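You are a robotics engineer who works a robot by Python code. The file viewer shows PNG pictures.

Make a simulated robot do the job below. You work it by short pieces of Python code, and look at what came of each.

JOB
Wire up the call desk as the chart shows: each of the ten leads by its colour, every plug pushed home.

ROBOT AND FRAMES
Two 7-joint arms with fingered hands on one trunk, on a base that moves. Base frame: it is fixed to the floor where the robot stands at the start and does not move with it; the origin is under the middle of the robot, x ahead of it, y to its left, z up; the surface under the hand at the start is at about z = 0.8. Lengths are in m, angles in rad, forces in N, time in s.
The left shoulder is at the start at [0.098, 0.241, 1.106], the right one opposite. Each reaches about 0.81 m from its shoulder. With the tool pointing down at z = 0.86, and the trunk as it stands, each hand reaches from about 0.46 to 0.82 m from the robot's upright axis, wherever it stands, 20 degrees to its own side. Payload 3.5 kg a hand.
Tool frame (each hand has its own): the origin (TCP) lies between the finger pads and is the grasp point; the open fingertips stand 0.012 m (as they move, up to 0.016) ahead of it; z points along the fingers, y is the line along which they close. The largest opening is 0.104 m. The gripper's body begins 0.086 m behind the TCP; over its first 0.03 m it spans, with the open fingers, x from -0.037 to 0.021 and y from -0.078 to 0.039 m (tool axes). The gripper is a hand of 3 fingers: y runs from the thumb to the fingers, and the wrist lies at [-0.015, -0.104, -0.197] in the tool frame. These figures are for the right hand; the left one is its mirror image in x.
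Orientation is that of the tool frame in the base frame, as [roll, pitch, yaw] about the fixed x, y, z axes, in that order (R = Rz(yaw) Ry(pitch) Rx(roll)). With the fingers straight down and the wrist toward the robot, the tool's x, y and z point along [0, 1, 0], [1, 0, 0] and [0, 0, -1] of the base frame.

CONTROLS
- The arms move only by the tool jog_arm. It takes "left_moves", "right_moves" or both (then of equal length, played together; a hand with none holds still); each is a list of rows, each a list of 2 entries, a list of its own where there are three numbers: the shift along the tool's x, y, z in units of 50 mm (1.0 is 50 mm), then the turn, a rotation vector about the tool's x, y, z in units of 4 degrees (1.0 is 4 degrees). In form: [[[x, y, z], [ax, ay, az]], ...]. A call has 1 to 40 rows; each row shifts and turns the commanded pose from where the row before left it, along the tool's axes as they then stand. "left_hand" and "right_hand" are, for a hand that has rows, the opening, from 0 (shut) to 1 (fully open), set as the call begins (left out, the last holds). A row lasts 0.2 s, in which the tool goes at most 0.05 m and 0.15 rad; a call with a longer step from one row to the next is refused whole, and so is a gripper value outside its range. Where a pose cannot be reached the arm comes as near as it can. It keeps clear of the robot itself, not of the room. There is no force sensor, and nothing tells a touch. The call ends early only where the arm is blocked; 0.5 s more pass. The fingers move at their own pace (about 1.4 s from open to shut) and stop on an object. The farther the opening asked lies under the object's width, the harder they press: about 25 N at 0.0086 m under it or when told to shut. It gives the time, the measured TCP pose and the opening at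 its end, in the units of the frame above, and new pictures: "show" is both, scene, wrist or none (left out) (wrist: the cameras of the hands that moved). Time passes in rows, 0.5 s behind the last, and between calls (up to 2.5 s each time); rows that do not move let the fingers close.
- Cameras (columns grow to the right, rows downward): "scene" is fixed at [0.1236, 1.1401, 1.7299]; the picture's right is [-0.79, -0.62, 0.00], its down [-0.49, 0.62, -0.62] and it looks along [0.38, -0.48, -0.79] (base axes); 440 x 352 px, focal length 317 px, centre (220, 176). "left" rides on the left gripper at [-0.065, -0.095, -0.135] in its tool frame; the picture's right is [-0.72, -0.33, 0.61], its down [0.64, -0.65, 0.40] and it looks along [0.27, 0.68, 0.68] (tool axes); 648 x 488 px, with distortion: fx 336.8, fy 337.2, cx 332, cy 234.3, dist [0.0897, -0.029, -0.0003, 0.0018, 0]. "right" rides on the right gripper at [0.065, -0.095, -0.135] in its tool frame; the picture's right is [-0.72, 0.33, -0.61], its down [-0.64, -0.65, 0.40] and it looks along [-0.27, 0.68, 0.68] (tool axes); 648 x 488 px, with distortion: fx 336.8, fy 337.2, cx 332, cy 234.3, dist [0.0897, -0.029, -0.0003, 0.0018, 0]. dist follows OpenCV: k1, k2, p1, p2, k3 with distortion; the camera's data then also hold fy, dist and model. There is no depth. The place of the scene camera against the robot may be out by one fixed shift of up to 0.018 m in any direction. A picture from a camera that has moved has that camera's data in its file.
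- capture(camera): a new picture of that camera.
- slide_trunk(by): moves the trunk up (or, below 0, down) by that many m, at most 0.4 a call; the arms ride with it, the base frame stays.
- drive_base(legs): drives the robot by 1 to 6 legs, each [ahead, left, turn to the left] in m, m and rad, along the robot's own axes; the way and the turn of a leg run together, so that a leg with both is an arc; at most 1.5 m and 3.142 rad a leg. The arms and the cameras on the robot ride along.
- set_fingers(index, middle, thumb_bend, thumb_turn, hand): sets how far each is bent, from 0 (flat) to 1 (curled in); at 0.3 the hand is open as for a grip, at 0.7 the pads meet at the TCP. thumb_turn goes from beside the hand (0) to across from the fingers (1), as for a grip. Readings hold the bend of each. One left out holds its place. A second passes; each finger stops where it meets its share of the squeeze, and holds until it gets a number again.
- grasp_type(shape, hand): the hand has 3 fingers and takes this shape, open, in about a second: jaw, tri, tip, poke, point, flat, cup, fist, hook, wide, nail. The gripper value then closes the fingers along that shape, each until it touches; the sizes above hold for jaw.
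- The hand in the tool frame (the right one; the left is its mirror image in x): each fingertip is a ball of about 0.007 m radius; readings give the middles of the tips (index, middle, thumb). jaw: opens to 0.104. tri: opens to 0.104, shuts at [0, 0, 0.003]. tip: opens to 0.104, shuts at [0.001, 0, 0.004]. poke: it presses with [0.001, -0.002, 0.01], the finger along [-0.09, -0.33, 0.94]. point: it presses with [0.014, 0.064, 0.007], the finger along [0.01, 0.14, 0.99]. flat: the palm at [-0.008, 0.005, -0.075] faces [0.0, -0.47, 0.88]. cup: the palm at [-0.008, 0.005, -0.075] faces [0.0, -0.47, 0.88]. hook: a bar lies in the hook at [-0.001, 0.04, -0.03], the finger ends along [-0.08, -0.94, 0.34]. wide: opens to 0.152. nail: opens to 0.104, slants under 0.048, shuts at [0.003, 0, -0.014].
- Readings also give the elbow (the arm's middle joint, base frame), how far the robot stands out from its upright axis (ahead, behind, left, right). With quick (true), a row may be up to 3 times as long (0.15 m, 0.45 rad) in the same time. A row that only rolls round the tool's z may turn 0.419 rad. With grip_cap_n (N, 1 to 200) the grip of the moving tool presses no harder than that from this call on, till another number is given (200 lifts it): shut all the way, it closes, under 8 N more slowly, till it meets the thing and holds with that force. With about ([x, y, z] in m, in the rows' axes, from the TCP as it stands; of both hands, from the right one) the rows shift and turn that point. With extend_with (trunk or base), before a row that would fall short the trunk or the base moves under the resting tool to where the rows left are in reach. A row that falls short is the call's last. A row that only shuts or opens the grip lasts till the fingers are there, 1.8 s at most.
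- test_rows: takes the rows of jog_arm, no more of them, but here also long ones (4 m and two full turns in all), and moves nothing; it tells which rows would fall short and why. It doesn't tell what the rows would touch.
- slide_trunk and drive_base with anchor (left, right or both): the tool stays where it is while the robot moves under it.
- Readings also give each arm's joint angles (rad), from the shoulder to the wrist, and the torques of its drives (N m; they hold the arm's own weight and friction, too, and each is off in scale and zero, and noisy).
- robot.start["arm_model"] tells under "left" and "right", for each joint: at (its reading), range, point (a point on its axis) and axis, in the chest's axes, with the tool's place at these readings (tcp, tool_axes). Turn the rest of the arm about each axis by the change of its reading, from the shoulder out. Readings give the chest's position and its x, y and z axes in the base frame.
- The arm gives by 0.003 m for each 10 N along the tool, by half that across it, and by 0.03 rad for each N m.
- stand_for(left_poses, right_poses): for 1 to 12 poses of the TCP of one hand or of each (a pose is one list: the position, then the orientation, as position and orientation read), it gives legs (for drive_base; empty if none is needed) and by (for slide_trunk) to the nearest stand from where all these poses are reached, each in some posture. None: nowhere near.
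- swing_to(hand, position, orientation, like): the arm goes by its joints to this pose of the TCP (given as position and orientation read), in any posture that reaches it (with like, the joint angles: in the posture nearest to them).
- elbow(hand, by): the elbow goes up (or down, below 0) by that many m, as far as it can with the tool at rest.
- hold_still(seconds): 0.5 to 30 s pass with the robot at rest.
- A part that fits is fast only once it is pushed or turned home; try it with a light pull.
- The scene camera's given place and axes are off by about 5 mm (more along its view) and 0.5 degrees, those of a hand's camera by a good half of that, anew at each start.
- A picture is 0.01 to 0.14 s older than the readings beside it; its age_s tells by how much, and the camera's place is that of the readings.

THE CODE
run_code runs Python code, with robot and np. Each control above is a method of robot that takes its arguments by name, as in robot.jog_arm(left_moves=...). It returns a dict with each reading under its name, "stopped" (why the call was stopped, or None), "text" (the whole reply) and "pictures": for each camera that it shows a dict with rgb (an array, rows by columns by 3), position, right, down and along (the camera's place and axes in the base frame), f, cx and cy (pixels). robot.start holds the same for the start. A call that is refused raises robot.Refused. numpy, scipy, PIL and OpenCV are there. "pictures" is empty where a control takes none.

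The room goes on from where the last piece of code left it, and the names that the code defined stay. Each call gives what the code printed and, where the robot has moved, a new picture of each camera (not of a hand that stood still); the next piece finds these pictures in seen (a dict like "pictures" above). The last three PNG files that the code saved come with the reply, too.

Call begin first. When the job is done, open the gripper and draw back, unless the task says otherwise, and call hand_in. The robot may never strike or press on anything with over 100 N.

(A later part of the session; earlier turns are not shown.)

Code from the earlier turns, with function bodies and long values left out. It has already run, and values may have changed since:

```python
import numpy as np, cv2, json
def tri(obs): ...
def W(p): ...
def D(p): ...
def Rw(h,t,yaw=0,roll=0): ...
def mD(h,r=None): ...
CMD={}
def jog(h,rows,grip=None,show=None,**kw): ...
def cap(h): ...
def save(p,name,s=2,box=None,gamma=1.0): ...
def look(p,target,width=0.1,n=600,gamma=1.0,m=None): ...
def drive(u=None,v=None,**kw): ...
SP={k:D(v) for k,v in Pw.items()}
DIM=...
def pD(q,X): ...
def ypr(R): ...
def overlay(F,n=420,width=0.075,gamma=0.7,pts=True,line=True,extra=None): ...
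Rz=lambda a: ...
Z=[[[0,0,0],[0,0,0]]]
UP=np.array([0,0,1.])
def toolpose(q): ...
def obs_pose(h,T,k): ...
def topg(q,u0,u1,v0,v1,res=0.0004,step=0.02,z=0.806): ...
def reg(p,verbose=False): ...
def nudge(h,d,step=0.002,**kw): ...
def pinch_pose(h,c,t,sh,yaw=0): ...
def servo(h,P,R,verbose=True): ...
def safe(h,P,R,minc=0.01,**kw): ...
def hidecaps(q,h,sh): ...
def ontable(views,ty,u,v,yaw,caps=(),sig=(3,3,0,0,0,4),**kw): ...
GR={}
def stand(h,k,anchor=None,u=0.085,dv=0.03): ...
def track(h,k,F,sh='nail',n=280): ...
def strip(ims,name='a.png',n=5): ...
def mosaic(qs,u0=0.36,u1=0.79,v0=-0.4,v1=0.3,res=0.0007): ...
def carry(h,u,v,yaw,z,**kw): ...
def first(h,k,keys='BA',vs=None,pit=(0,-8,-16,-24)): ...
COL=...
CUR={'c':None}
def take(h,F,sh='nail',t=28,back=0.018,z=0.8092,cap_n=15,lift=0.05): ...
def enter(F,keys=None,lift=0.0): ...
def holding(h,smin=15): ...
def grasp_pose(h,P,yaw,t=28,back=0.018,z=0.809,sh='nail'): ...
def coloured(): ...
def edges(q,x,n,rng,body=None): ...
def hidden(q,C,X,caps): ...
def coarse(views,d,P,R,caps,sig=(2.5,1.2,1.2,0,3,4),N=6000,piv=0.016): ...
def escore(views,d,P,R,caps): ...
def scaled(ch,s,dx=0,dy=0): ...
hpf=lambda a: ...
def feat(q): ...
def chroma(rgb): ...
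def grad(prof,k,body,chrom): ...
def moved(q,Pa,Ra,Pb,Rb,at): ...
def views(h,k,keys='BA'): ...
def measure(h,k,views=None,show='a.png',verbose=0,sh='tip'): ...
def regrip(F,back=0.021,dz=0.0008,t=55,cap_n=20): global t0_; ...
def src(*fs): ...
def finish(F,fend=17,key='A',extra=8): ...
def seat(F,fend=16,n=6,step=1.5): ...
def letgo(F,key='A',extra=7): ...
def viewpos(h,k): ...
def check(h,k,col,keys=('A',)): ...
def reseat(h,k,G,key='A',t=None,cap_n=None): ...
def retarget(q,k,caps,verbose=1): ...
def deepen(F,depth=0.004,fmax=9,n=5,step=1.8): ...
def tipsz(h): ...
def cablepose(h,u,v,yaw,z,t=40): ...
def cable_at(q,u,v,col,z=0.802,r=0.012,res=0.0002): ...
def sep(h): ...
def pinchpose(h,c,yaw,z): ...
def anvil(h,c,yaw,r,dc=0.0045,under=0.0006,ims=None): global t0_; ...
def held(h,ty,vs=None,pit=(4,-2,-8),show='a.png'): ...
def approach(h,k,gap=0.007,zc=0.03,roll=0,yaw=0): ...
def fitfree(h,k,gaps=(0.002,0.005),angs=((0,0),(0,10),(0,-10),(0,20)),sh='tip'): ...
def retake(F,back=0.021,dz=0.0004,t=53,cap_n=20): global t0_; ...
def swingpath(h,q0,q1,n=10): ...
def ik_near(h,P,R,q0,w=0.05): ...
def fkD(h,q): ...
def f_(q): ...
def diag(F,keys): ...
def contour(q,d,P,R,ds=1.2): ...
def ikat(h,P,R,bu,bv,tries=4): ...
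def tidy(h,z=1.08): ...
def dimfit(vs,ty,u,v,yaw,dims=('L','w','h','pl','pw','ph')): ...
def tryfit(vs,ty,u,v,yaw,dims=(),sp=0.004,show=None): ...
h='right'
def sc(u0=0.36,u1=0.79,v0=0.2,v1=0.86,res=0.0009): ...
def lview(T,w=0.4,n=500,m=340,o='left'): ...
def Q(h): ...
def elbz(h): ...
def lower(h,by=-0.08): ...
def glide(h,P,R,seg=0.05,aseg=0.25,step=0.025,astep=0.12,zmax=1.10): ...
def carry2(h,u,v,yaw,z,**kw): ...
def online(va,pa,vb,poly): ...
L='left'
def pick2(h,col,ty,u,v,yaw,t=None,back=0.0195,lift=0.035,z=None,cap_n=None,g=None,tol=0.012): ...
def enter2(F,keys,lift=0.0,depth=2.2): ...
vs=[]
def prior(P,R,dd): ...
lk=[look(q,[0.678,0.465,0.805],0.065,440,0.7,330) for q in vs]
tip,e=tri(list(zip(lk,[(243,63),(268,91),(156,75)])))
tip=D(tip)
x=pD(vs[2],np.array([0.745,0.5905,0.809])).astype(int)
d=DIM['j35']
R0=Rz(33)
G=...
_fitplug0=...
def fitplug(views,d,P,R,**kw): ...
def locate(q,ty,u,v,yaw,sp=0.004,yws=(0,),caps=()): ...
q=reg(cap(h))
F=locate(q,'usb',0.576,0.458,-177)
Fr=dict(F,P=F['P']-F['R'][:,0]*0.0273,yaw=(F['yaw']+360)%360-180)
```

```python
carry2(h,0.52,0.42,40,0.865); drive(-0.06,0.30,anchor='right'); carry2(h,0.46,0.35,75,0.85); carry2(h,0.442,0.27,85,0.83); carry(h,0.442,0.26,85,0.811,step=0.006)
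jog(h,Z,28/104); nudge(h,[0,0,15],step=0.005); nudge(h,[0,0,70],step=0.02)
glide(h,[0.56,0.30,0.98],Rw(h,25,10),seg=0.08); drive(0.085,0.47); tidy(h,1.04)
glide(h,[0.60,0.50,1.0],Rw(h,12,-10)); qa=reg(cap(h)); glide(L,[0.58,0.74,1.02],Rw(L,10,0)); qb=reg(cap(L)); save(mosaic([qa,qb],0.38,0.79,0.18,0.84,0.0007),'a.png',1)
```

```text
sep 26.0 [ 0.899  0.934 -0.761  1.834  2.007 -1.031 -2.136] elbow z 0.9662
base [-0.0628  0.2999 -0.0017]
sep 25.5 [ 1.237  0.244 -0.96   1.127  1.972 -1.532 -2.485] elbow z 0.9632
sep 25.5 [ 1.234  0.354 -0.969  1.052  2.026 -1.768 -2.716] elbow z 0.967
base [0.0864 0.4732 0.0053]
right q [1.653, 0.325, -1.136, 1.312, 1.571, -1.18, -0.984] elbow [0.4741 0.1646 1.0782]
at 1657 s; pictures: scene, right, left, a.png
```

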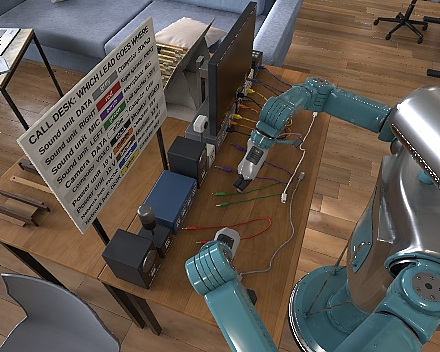

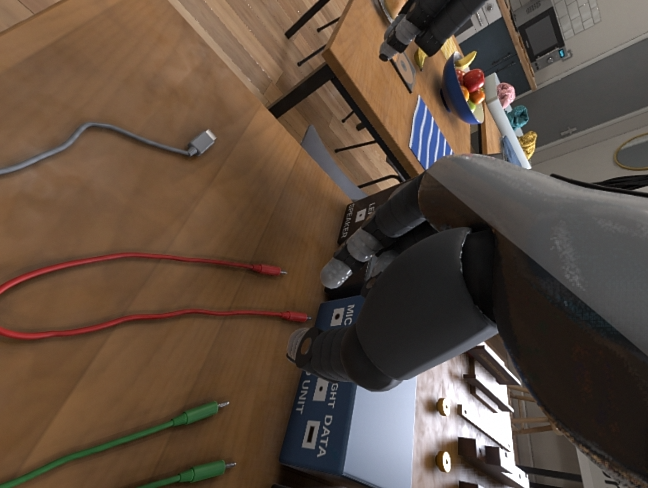

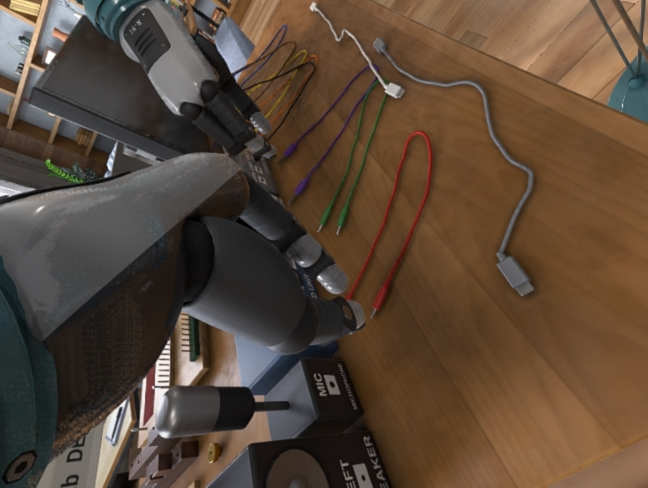

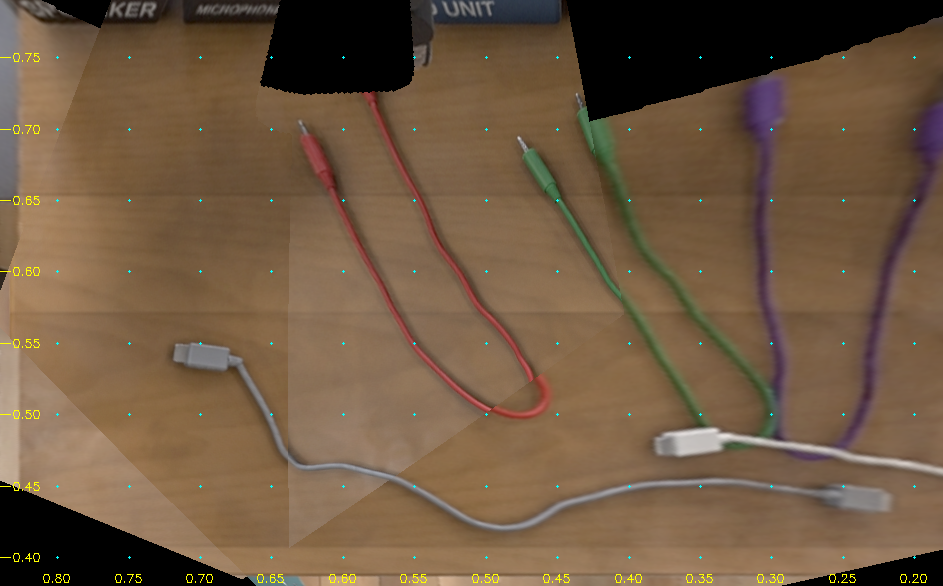

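```python
glide(h,[0.66,0.36,0.98],Rw(h,30,10)); drive(0.0,0.62); CUR['c']='grey'
glide(L,*grasp_pose(L,[0.539,0.682,0],-85,t=40,z=0.874,sh='tip')); jog(L,Z,25/104); q=reg(cap(L))
F=locate(q,'usb',0.541,0.709,86); save(overlay(F,400,pts=False)[50:-50],'c.png',1); assert F['score']>15
Fr=dict(F,P=F['P']-F['R'][:,0]*0.0273,yaw=F['yaw']-180); take(L,Fr,sh='tip',t=52,back=0.014,z=0.806,cap_n=15,lift=0.025)
carry2(L,0.46,0.725,-90,0.825); carry(L,0.458,0.73,-90,0.811,step=0.006); jog(L,Z,28/104); nudge(L,[0,0,15],step=0.005); nudge(L,[0,0,80],step=0.02); jog(L,Z,9/104)
glide(L,[0.58,0.80,1.04],Rw(L,50,-25),seg=0.08); drive(0.085,0.58); tidy(L,1.07); tidy(h,1.03)
```

```text
base [-0.0024  0.623  -0.0087]
usb score 33 [0.5431 0.7068 0.8042] yaw 82.0 med 0.14
Traceback (most recent call last):
  File "code214", line 4, in <module>
    Fr=dict(F,P=F['P']-F['R'][:,0]*0.0273,yaw=F['yaw']-180); take(L,Fr,sh='tip',t=52,back=0.014,z=0.806,cap_n=15,lift=0.025)
                                                             ~~~~^^^^^^^^^^^^^^^^^^^^^^^^^^^^^^^^^^^^^^^^^^^^^^^^^^^^^^^^^^^
  File "code77", line 50, in take
    safe(h,g+UP*0.018,Rg,step=0.02); servo(h,g+UP*0.003,Rg,False); servo(h,g,Rg,False)
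    ~~~~^^^^^^^^^^^^^^^^^^^^^^^^^^^
  File "code58", line 10, in safe
    kw.setdefault('quiet',True); return goto(h,P,R,**kw)
                                        ~~~~^^^^^^^^^^^^
  File "code6", line 8, in goto
    if 'every row is in reach' not in t['text']: raise RuntimeError('TEST: '+t['text'][:600])
                                                 ^^^^^^^^^^^^^^^^^^^^^^^^^^^^^^^^^^^^^^^^^^^^
RuntimeError: TEST: left hand would fall short: row 2, 3 (row 2: joint 6, 7 at its end (1 is at the shoulder); short by 0.005 m and 0.035 rad; the last pose is in reach with the trunk moved by -0.1 m; with extend_with the robot looks for a place from which the rows are in reach)
left fingertips at the last pose, as now bent (base frame): [[0.278, 0.823, 0.825], [0.297, 0.861, 0.862], [0.317, 0.829, 0.823]]
at 1670 s; pictures: scene, right, left, c.png
```

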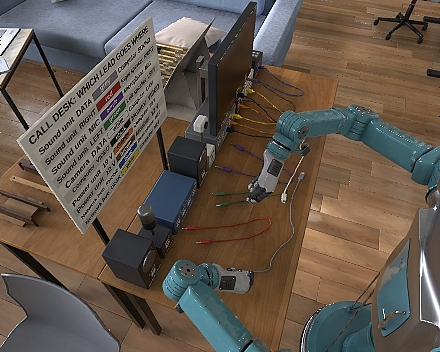

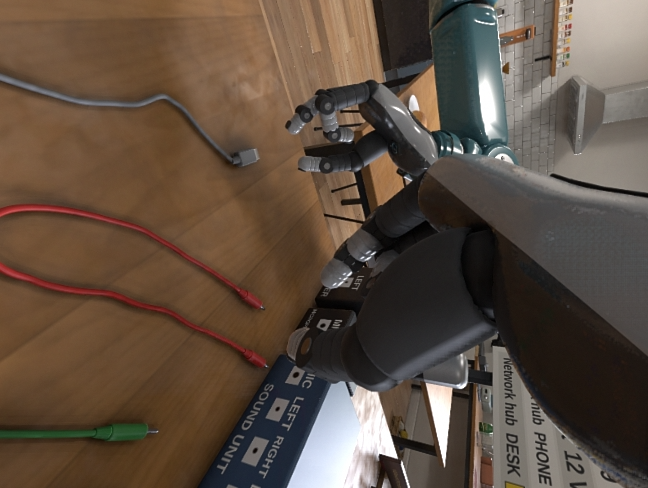

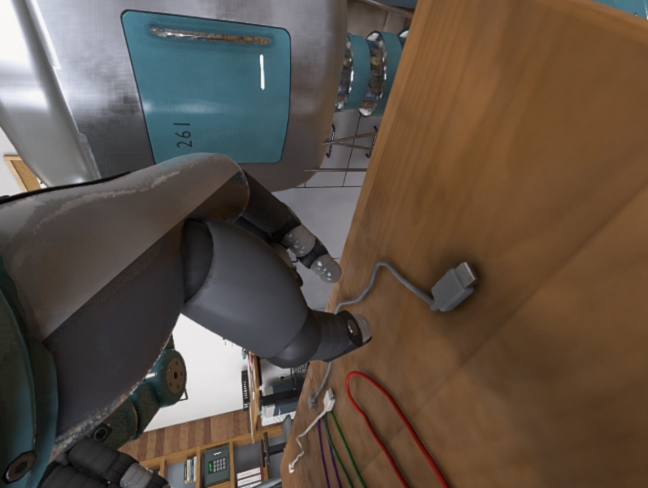

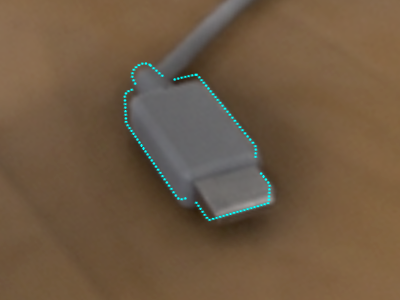

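```python
drive(0.0,0.78,anchor='left'); print(Q(L)); Fr['yaw']=-90; take(L,Fr,sh='tip',t=50,back=0.014,z=0.806,cap_n=15,lift=0.025)
carry2(L,0.46,0.725,-85,0.825); carry(L,0.458,0.73,-85,0.811,step=0.006); jog(L,Z,28/104); nudge(L,[0,0,15],step=0.005); nudge(L,[0,0,80],step=0.02); jog(L,Z,9/104)
glide(L,[0.56,0.98,1.04],Rw(L,50,-25),seg=0.08); drive(0.085,0.58); tidy(L,1.07); tidy(h,1.03)
```

```text
base [ 0.0011  0.7619 -0.0017]
[ 1.553 -0.124 -1.107  0.436  1.957 -1.824 -2.672]
Traceback (most recent call last):
  File "code215", line 1, in <module>
    drive(0.0,0.78,anchor='left'); print(Q(L)); Fr['yaw']=-90; take(L,Fr,sh='tip',t=50,back=0.014,z=0.806,cap_n=15,lift=0.025)
                                                               ~~~~^^^^^^^^^^^^^^^^^^^^^^^^^^^^^^^^^^^^^^^^^^^^^^^^^^^^^^^^^^^
  File "code77", line 50, in take
    safe(h,g+UP*0.018,Rg,step=0.02); servo(h,g+UP*0.003,Rg,False); servo(h,g,Rg,False)
    ~~~~^^^^^^^^^^^^^^^^^^^^^^^^^^^
  File "code58", line 10, in safe
    kw.setdefault('quiet',True); return goto(h,P,R,**kw)
                                        ~~~~^^^^^^^^^^^^
  File "code6", line 8, in goto
    if 'every row is in reach' not in t['text']: raise RuntimeError('TEST: '+t['text'][:600])
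                                                 ^^^^^^^^^^^^^^^^^^^^^^^^^^^^^^^^^^^^^^^^^^^^
RuntimeError: TEST: left hand would fall short: row 2, 3 (row 2: the arm is stretched; short by 0.016 m and 0.052 rad; the last pose is in reach with the trunk moved by -0.15 m; with extend_with the robot looks for a place from which the rows are in reach)
left fingertips at the last pose, as now bent (base frame): [[0.277, 0.821, 0.825], [0.291, 0.859, 0.863], [0.314, 0.833, 0.823]]
at 1673 s; pictures: scene, right
```

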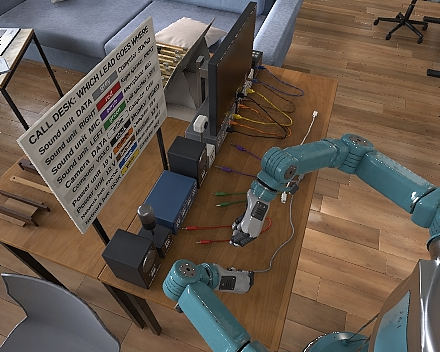

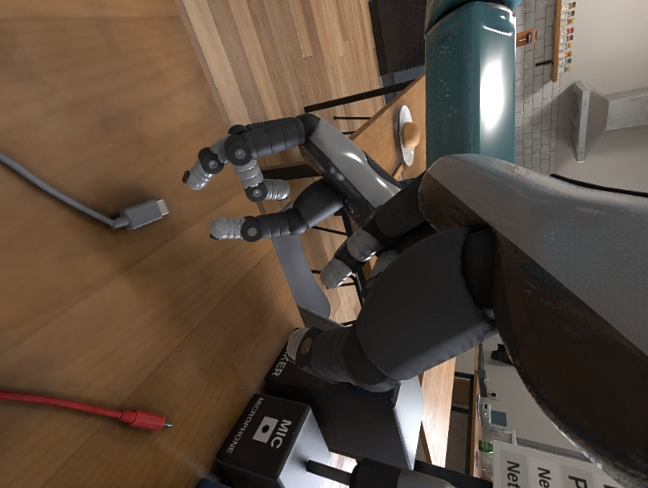

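```python
glide(h,[0.58,0.44,1.0],Rw(h,30,0)); drive(0.07,0.76,anchor='left'); print(Q(L)); take(L,Fr,sh='tip',t=50,back=0.014,z=0.806,cap_n=15,lift=0.025)
carry2(L,0.46,0.725,-80,0.825); carry(L,0.458,0.73,-80,0.811,step=0.006); jog(L,Z,28/104); nudge(L,[0,0,15],step=0.005); nudge(L,[0,0,80],step=0.02); jog(L,Z,9/104)
glide(L,[0.62,0.98,1.06],Rw(L,50,-25),seg=0.08); drive(0.085,0.58); tidy(L,1.07); tidy(h,1.03)
```

```text
base [0.074  0.757  0.0053]
[ 1.354  0.148 -1.068  1.189  1.96  -1.655 -2.281]
tips z [0.8067 0.809 ]
sep closed 25.4 lifted 24.9 [ -1.3  12.    5.4   1.1 -12.7   3. ]
sep 26.4 [ 1.     0.466 -0.995  1.724  1.909 -1.403 -2.281] elbow z 0.9156
base [ 0.0751  0.5786 -0.0057]
left q [1.309, 1.019, -0.593, 1.808, 1.962, -1.264, -1.613] elbow [0.3409 1.0699 1.0489]
right q [1.229, 0.969, -0.482, 1.606, 1.663, -1.473, -1.274] elbow [0.3444 0.0975 1.0303]
at 1703 s; pictures: scene, right, left
```

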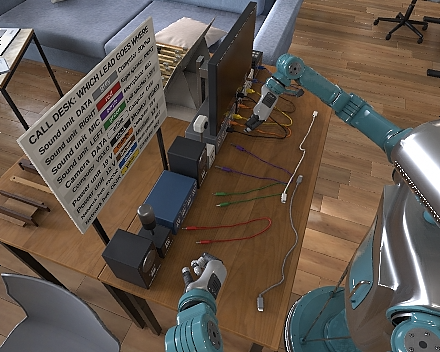

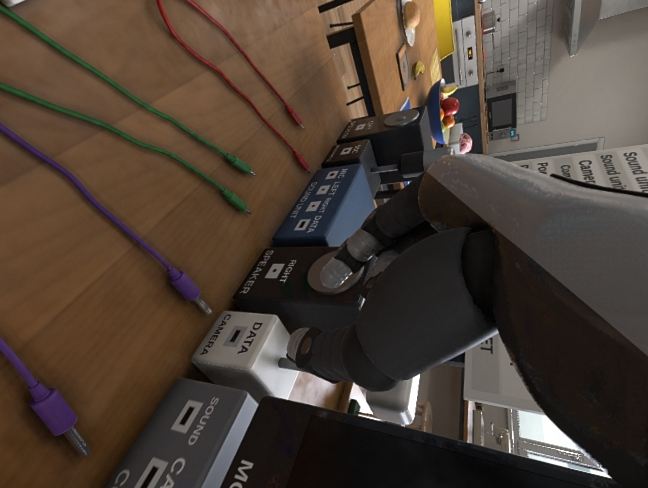

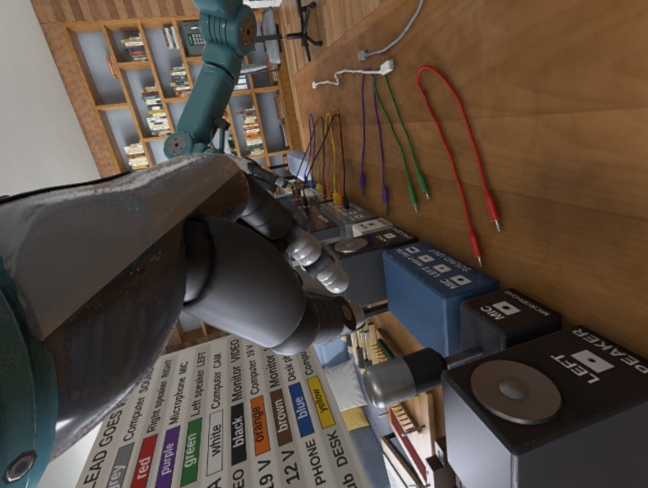

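```python
def hoverfit(h,col,ty,u,v,yaw,yws=(0,),sp=0.003,g=None,t=40,smin=15):
    d=DIM[ty]; CUR['c']=col; glide(h,*grasp_pose(h,[u,v,0],yaw,t=t,z=0.874,sh='tip')); jog(h,Z,g or (d['w']+(7 if d['round'] else 10))/104); q=reg(cap(h))
    F=locate(q,ty,u,v,yaw,sp,yws,hidecaps(q,h,'tip')); save(overlay(F,330,pts=False)[50:-50],'c.png',1); assert F['score']>smin,'fit doubtful'; return F,q
def rest_on(h,ty,c,yaw,off=0.003):
    r=DIM[ty]['w']/2000; P,R=pinchpose(h,c,yaw,0.8+0.0045+r+off-0.0003)
    safe(h,P+UP*0.006,R,step=0.03,astep=0.14); servo(h,P,R,False); print('sep on cable %.1f'%sep(h),tipsz(h)[:,2])
    jog(h,Z,(DIM[ty]['w']+2)/104); GR[h]['drop']=off+0.001; return held(h,ty,pit=(12,5,-2,-9))
def regrab(h,F,ty,back=0.0195,dz=0.0008,cap_n=15,lift=12):
    yw,pt=ypr(F['R'])[:2]; hy=ypr(mD(h)[1]@pinch_pose(h,[0,0,0],GR[h]['t'],'tip')[1].T)[0]
    GR[h]['t']=float(np.clip(52-pt,42,58)); c=F['P']-F['R'][:,0]*back; P,R=pinchpose(h,c,0.7*yw+0.3*hy,c[2]-0.0006+dz)
    servo(h,P,R,False); servo(h,P,R,False); jog(h,Z,0.0,grip_cap_n=cap_n); print('sep %.1f'%sep(h),tipsz(h)[:,2],'axis z',c[2]); nudge(h,[0,0,lift],step=0.005)
    GR[h].update(drop=dz,back=back); F=held(h,ty,pit=(pt+4,pt-2,pt-8),show='b.png'); GR[h].update(drop=F['pinch'][2]/1000,back=-F['pinch'][0]/1000); GR[h]['t']+=float(ypr(F['R'])[1])*1.0; return F
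qL=reg(cap(L)); glide(L,*obs_pose(L,np.array([0.71,0.63,0.82]),'A'),seg=0.1)
F,q=hoverfit(h,'green','j35',0.6818,0.4699,33)
c,a,wd=cable_at(q,0.645,0.543,'red'); print(c,a,wd,cable_at(reg(cap(L)),0.645,0.543,'red'))
take(h,F,sh='tip',t=54,back=0.018,z=0.8062,cap_n=6,lift=0.012)
if holding(h): F=rest_on(h,'j35',c,52)
```

```text
j35 score 41 [0.6814 0.4701 0.8051] yaw 33.2 med 0.19
[0.6445 0.5442] 22.162653609019667 5.944888856508629 (array([0.6444, 0.5442]), np.float64(25.8193234531447), np.float64(7.612561001867637))
tips z [0.8072 0.8089]
sep closed 20.6 lifted 21.0 [  1.   10.    3.8   0.2 -10.9   2.5]
sep on cable 21.2 [0.8116 0.8131]
tip [0.6641 0.5781 0.8089] ypr [54.3 -0.7  1.9] sd [0.35 1.41 0.27 0.3  0.69] pinch in plug [-23.6  -4.    3.5] med 0.19
at 1721 s; pictures: scene, right, left, c.png, a.png
```

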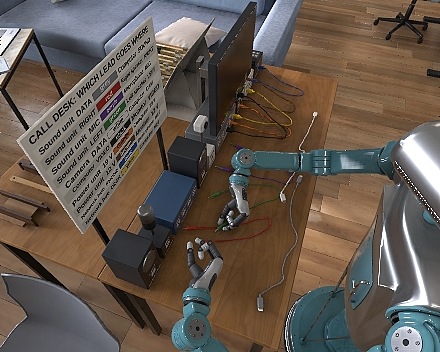

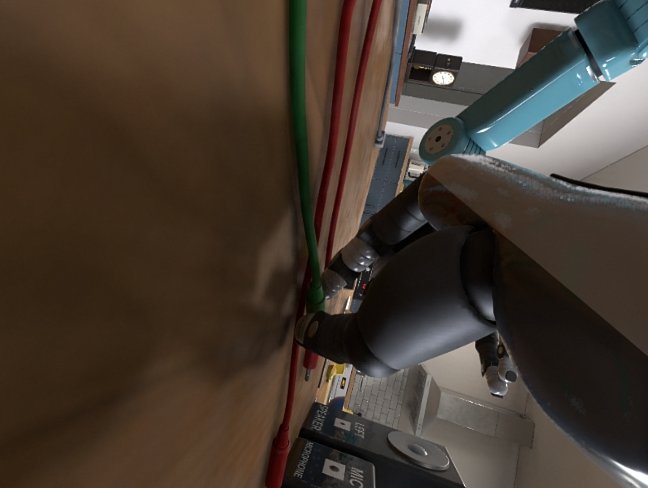

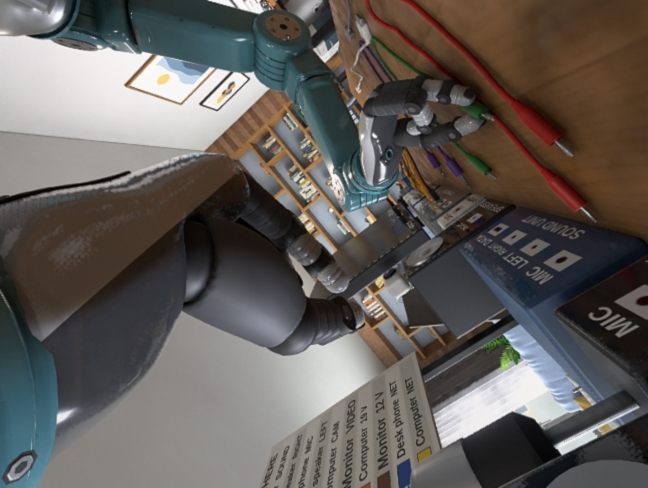

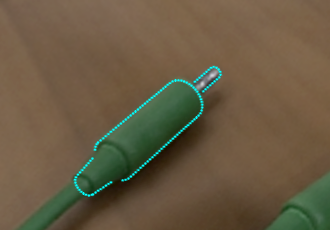

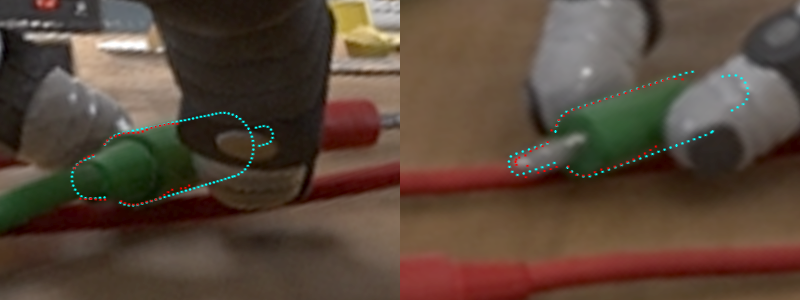

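```python
def regrab(h,F,ty,dz=0.0008,cap_n=15,lift=12,useaxial=False,back=0.0195):
    yw,pt=ypr(F['R'])[:2]; hy=ypr(mD(h)[1]@pinch_pose(h,[0,0,0],GR[h]['t'],'tip')[1].T)[0]; c=tipsz(h).mean(0); s=(c-F['P'])@F['R'][:,0]; ax=F['P']+F['R'][:,0]*s
    if useaxial: ax=F['P']-F['R'][:,0]*back; c=ax.copy()
    GR[h]['t']=float(np.clip(52-pt,42,58)); P,R=pinchpose(h,c,0.7*yw+0.3*hy,ax[2]-0.0006+dz)
    servo(h,P,R,False); servo(h,P,R,False); jog(h,Z,0.0,grip_cap_n=cap_n); print('sep %.1f'%sep(h),tipsz(h)[:,2],'axis z %.4f'%ax[2]); nudge(h,[0,0,lift],step=0.005); GR[h].update(drop=dz,back=back); return pt
def inspect_hold(h,ty,pt=0):
    F=held(h,ty,pit=(pt+4,pt-2,pt-8),show='b.png'); GR[h].update(drop=F['pinch'][2]/1000,back=-F['pinch'][0]/1000); GR[h]['t']+=float(ypr(F['R'])[1]); print('sep %.1f'%sep(h),GR[h]); return F
pt=regrab(h,F,'j35'); P,R=pinchpose(h,[0.68,0.56],5,0.825); glide(h,P,R); F=inspect_hold(h,'j35')
```

```text
sep 18.2 [0.8076 0.8087] axis z 0.8084
tip [0.7128 0.5616 0.8293] ypr [ 3.9 -3.2  2. ] sd [0.35 0.47 0.2  0.36 0.95] pinch in plug [-18.8  -1.7  -2. ] med 0.22
sep 20.2 {'sh': 'tip', 't': 49.5, 'back': np.float64(0.018792097570820676), 'drop': np.float64(-0.0020227182119735695)}
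at 1729 s; pictures: scene, right, b.png
```

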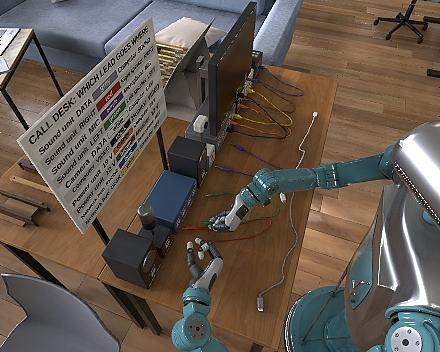

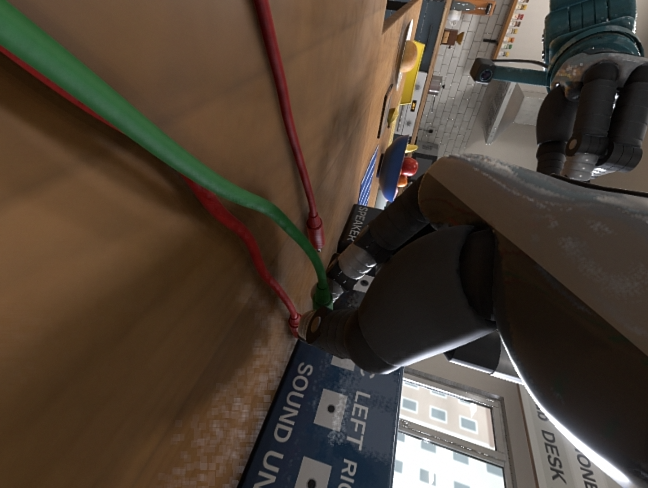

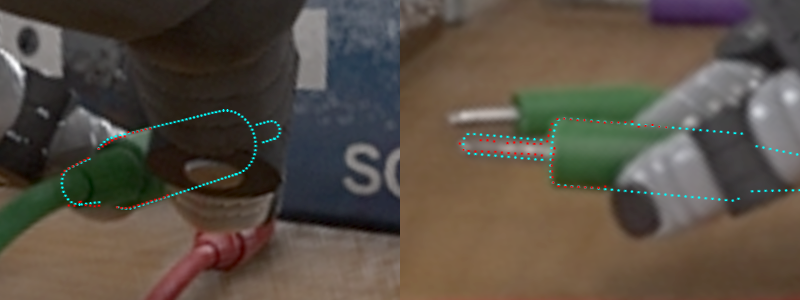

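```python
k='LS'; glide(L,[0.64,0.92,1.04],Rw(L,60,-25),seg=0.1)
carry2(h,0.66,0.60,10,0.92); drive(0.085,0.72,anchor='right'); carry2(h,0.68,0.75,5,0.92); stand(h,k,'right'); tidy(h,1.03)
approach(h,k,zc=0.02); F=first(h,k,['B','A'],pit=(4,-2,-8))
```

```text
sep 20.2 [ 0.932  0.278 -0.684  1.965  0.812 -1.18  -1.038] elbow z 0.8967
base [0.0894 0.7205 0.0033]
sep 20.2 [ 0.937  0.223 -0.703  1.946  0.677 -1.201 -0.942] elbow z 0.8939
base [0.0821 0.8011 0.0003]
right q [1.41, 0.768, -1.281, 2.021, 0.944, -0.693, -0.604] elbow [0.4056 0.376  1.0263]
hand shift between views [ 0.11 -0.36  0.01]
scores [(60, -4), (55, -3), (52, -3)]
tip [0.7674 0.7743 0.8431] ypr [ 3.6 -3.4  2.4] sd [0.07 0.14 0.09 0.21 0.39] pinch in plug [-18.6  -2.2  -2.2] med 0.21
==> tip - socket (mm) [-7.07  2.27  3.04] n [2, 7, 6]
at 1754 s; pictures: scene, right, left, a.png
```

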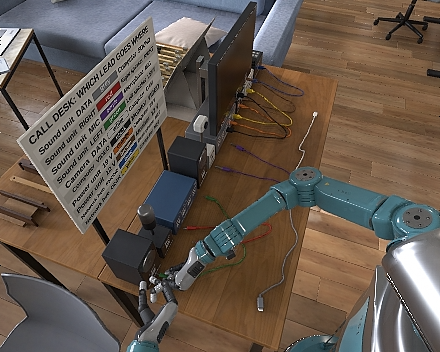

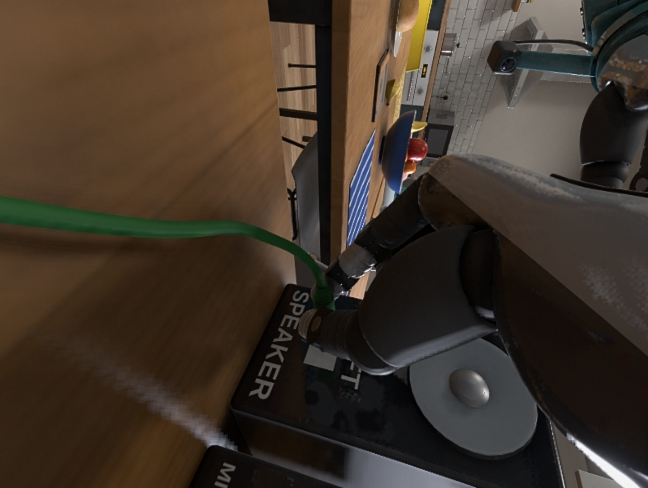

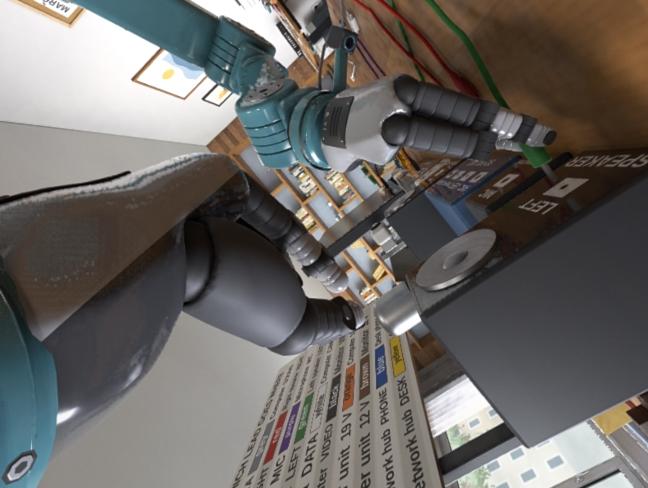

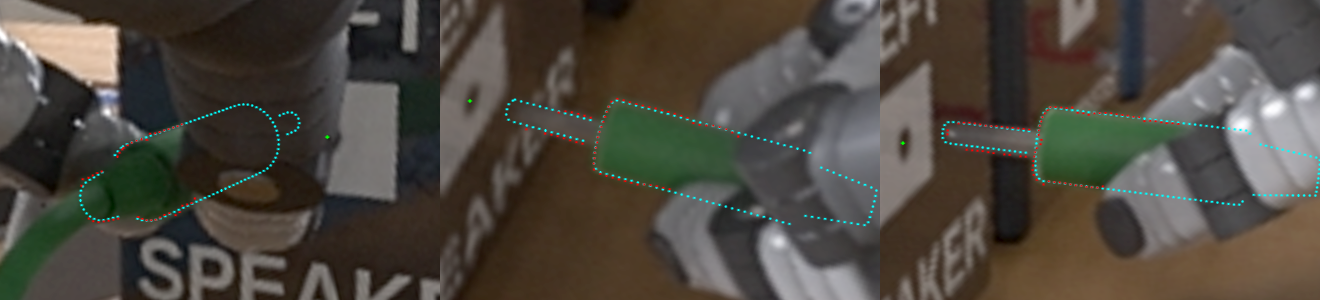

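```python
_retarget1=retarget
def retarget(q,k,caps,verbose=1):
    r=dict(_retarget1(q,k,caps,verbose)); r['rshift']=r['position']-q['position']; return r
def centre(F,lift=0.0):
    h,k=F['h'],F['k']; P0,R0=F['tool']; L_=R0.T@(F['tip']-P0); ct=lambda:CMD[h][0]+CMD[h][1]@L_; B=[F['tip']-ct()]; s0=D(F['views'][0].get('rshift',np.zeros(3))); ns=[F['views'][0]['n']]
    for gap in (0.0035,0.0027,0.0019):
        nudge(h,(SP[k]+[-gap,0,lift]-np.mean(B,0)-ct())*1000,step=0.002); q=reg(cap(h)); P,R=toolpose(q); B.append(P+s0+R@L_-ct()); ns.append(q['n'])
    print('  bias spread',((np.array(B)-np.mean(B,0))[:,1:]*1000).round(1).ravel(),'plate shift',(s0*1000).round(2),ns); return (SP[k]+[0,0,lift]-np.mean(B,0)-ct())*1000
F=enter2(F,['B','A'],depth=2.5)
if F['in']: F=deepen(F,depth=0.0055,fmax=6.5)
else: save(F['im'],'a.png',1)
```

```text
hand shift between views [-0.13  0.38  0.11]
tip [0.7692 0.7735 0.841 ] ypr [ 2.4 -0.6  2.5] sd [0.07 0.22 0.09 0.23 0.48] pinch in plug [-18.3  -1.9  -2.6] med 0.15
==> tip - socket (mm) [-5.29  1.47  0.87] n [1, 7, 6]
hand shift between views [-0.06 -0.34  0.13]
tip [0.7699 0.772  0.8404] ypr [-0.5 -0.3  2. ] sd [0.06 0.21 0.08 0.22 0.48] pinch in plug [-18.8  -2.1  -2.6] med 0.15
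==> tip - socket (mm) [-4.59 -0.06  0.32] n [1, 7, 6]
  bias spread [-0.2  0.1  0.3  0.2  0.5 -0.1 -0.6 -0.2] plate shift [0. 0. 0.] [1, 1, 1, 1]
 gap 11.7 ang [-0.3  0.1] F [ 1.4  1.  -0.6] give 0.3 pinch [-18.7  -2.3  -3.4] sep 18.2 x [ 0.6 -1.9] med 0.24
in
 gap 10.8 ang [-0.5 -0.5] F [ 1.9 -0.1  0.1] give 1.2 pinch [-18.5  -2.5  -3.3] sep 18.7 x [ 0.6 -1.5] med 0.19
 gap 9.3 ang [ 2.  16.2] F [1.4 0.7 0.6] give -0.2 pinch [-17.2  -1.5 -11.7] sep 9.3 x [1.9 0.6] med 0.14
at 1768 s; pictures: scene, right, b.png, a.png
```

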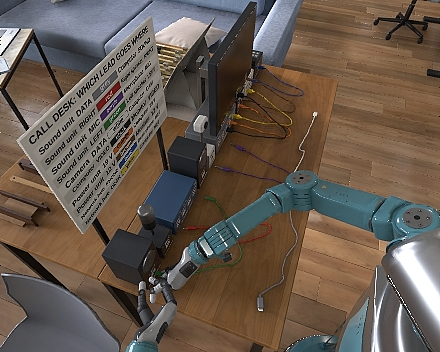

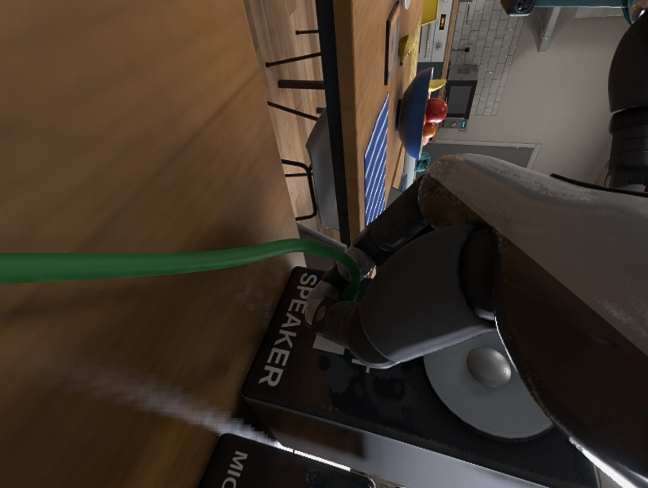

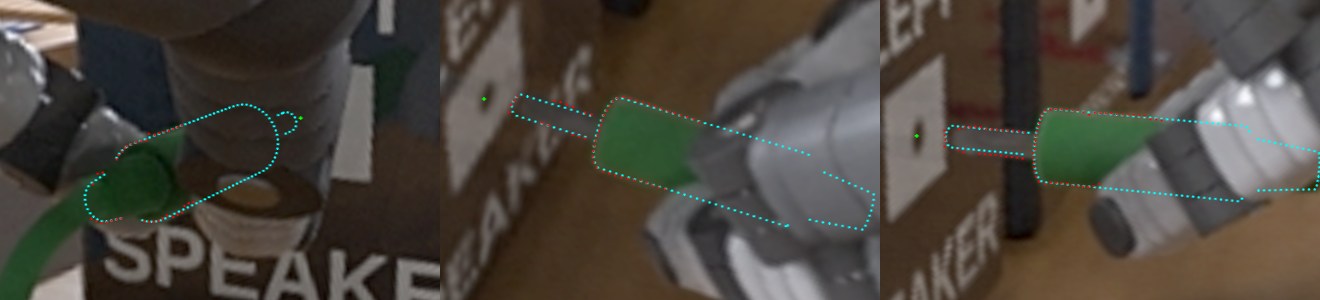

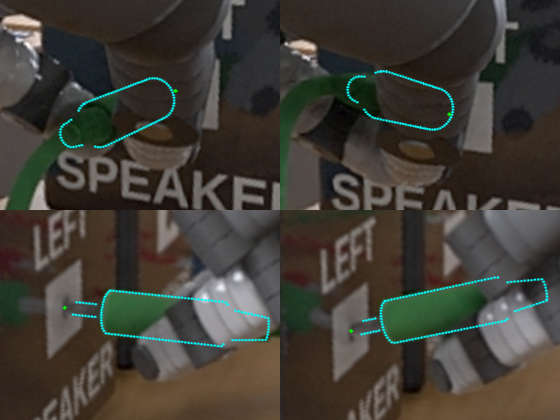

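```python
ims=[]
for i in range(4):
    nudge(h,[0,0,-3.5]); F['ang']=F['ang']-[0,5]; F=track(h,k,F,'tip'); ims.append(F['im'])
    if F['ang'][1]<-3: break
strip(ims)
```

```text
gap 10.2 ang [-0.3 12. ] F [ 1.   0.7 -0.4] give 0.2 pinch [-16.   -2.9 -12.9] sep 8.8 x [ 2.8 -0.3] med 0.11
 gap 10.4 ang [1.3 7.1] F [ 1.3  1.  -0.8] give -0.6 pinch [-16.2  -2.  -14.3] sep 8.5 x [2.8 0.7] med 0.17
 gap 10.6 ang [2.3 1.1] F [ 1.6  1.3 -1.1] give -0.7 pinch [-17.2  -1.4 -15.1] sep 8.5 x [2.8 0.7] med 0.21
 gap 11.0 ang [ 0.9 -2.9] F [ 1.   1.3 -0.9] give -0.3 pinch [-18.4  -2.5 -15.9] sep 8.5 x [2.8 0.7] med 0.14
at 1771 s; pictures: scene, right, a.png
```

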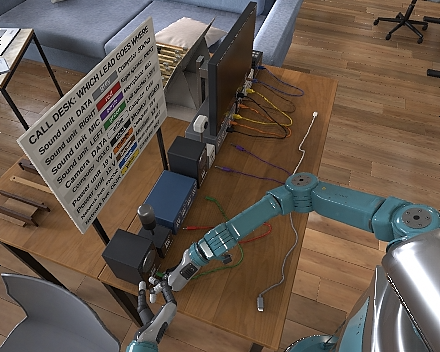

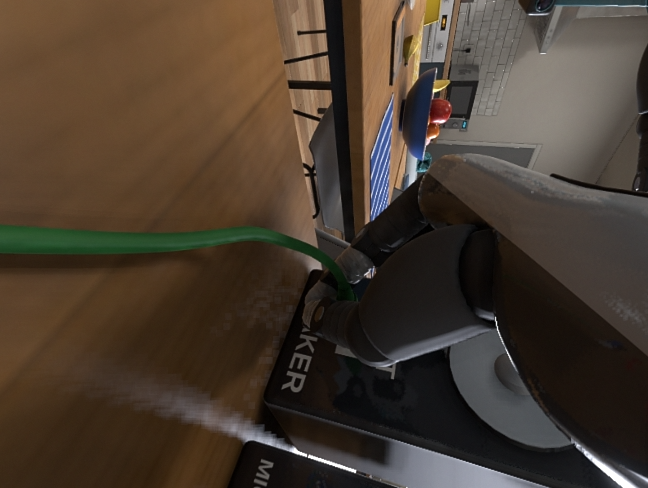

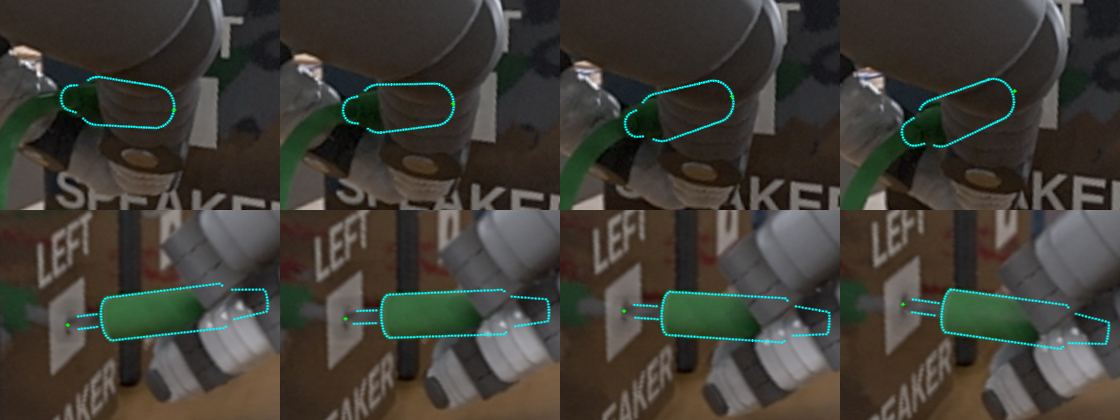

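```python
ims=[]
for i in range(5):
    dz=float(np.clip((-1-F['ang'][1])*0.6,-2,2)); nudge(h,[1.8,0,dz],step=0.001); F=track(h,k,F,'tip'); ims.append(F['im'])
    if F['gap']<0.0072 or F['pinch'][0]>-11: break
strip(ims)
```

```text
gap 11.0 ang [ 0.7 -2.2] F [-0.2  0.1  0.2] give 0.8 pinch [-17.4  -2.5 -15.7] sep 8.5 x [2.8 0.7] med 0.18
 gap 10.9 ang [ 0.7 -0.5] F [ 0.6  0.9 -0.3] give -0.7 pinch [-13.8  -1.5 -16.1] sep 8.5 x [2.8 0.7] med 0.14
 gap 11.0 ang [ 0.  -0.9] F [ 0.6  0.9 -0.3] give -0.2 pinch [-12.5  -2.1 -15.9] sep 8.5 x [2.8 0.7] med 0.12
 gap 11.1 ang [ 0.1 -1.8] F [ 0.7  0.9 -0.2] give -1.5 pinch [ -9.5  -2.1 -16. ] sep 8.5 x [2.8 0.7] med 0.15
at 1773 s; pictures: scene, right, a.png
```

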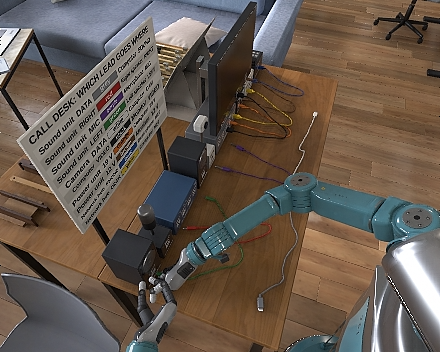

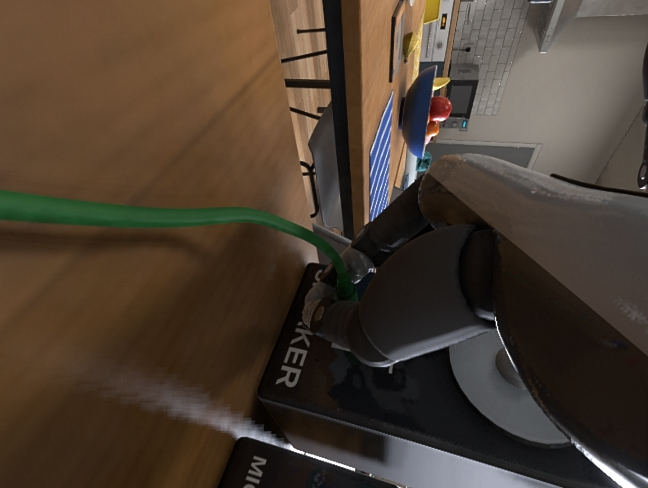

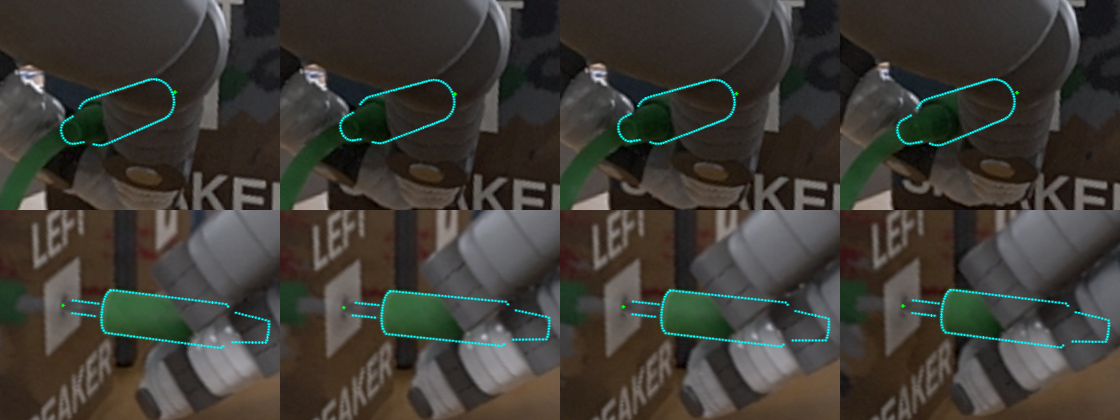

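```python
ims=[]
for d in ([-5,0,0],[-5,0,0],[-3,0,-1.5]):
    nudge(h,d,step=0.002); F=track(h,k,F,'tip'); ims.append(F['im'])
    if F['ang'][1]<-9: break
strip(ims)
```

```text
gap 11.3 ang [-0.  -1.3] F [-1.1 -0.5  0.6] give -1.9 pinch [-13.8  -1.8 -16.1] sep 8.5 x [2.8 0.7] med 0.18
 gap 11.4 ang [ 0.5 -0.2] F [-1.3 -0.7  0.6] give -1.3 pinch [-19.   -2.  -15.9] sep 8.5 x [2.8 0.7] med 0.17
 gap 14.6 ang [ 0.9 -0.7] F [ 0.3  0.3 -0.3] give -1.3 pinch [-18.9  -1.2 -14.9] sep 8.5 x [2.8 0.7] med 0.27
at 1776 s; pictures: scene, right, a.png
```

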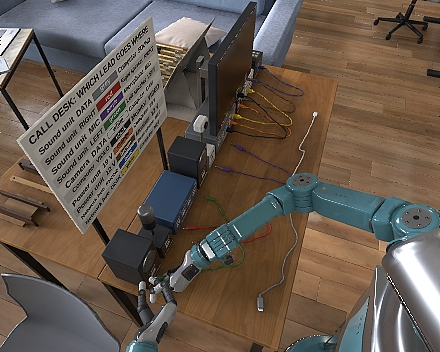

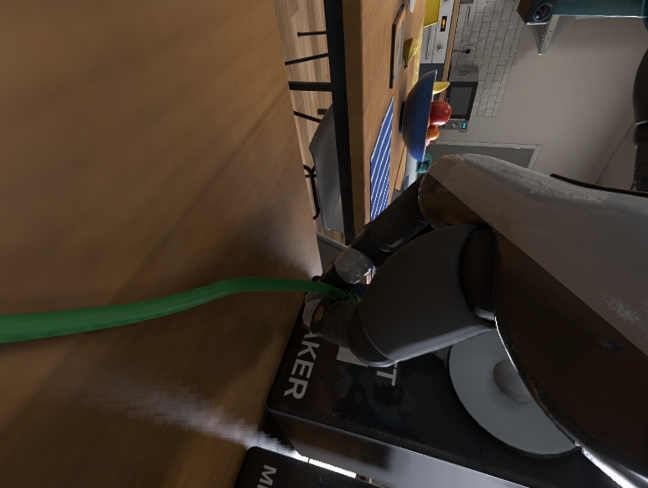

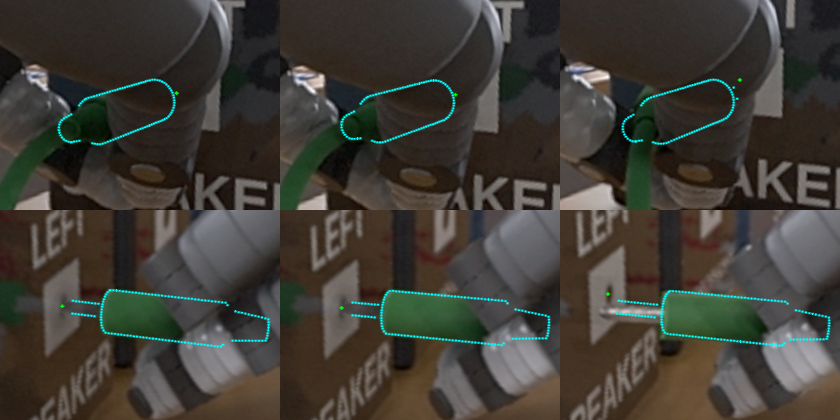

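```python
nudge(h,[-30,-10,0],step=0.005); nudge(h,[-15,-30,-8],step=0.005); print(tipsz(h)); z=tipsz(h)[:,2].min(); nudge(h,[0,0,(0.8095-z)*1000],step=0.004)
jog(h,Z,24/104); nudge(h,[0,0,20],step=0.005); nudge(h,[0,0,40],step=0.015)
glide(L,[0.66,0.93,1.05],Rw(L,60,-25),seg=0.1)
glide(h,[0.63,0.62,1.0],Rw(h,12,-10),seg=0.1); qa=reg(cap(h)); save(topg(qa,0.42,0.79,0.36,0.84,0.0005),'a.png',1)
```

```text
[[0.6961 0.7342 0.814 ]
 [0.6956 0.7261 0.8163]]
at 1790 s; pictures: scene, right, left, a.png
```

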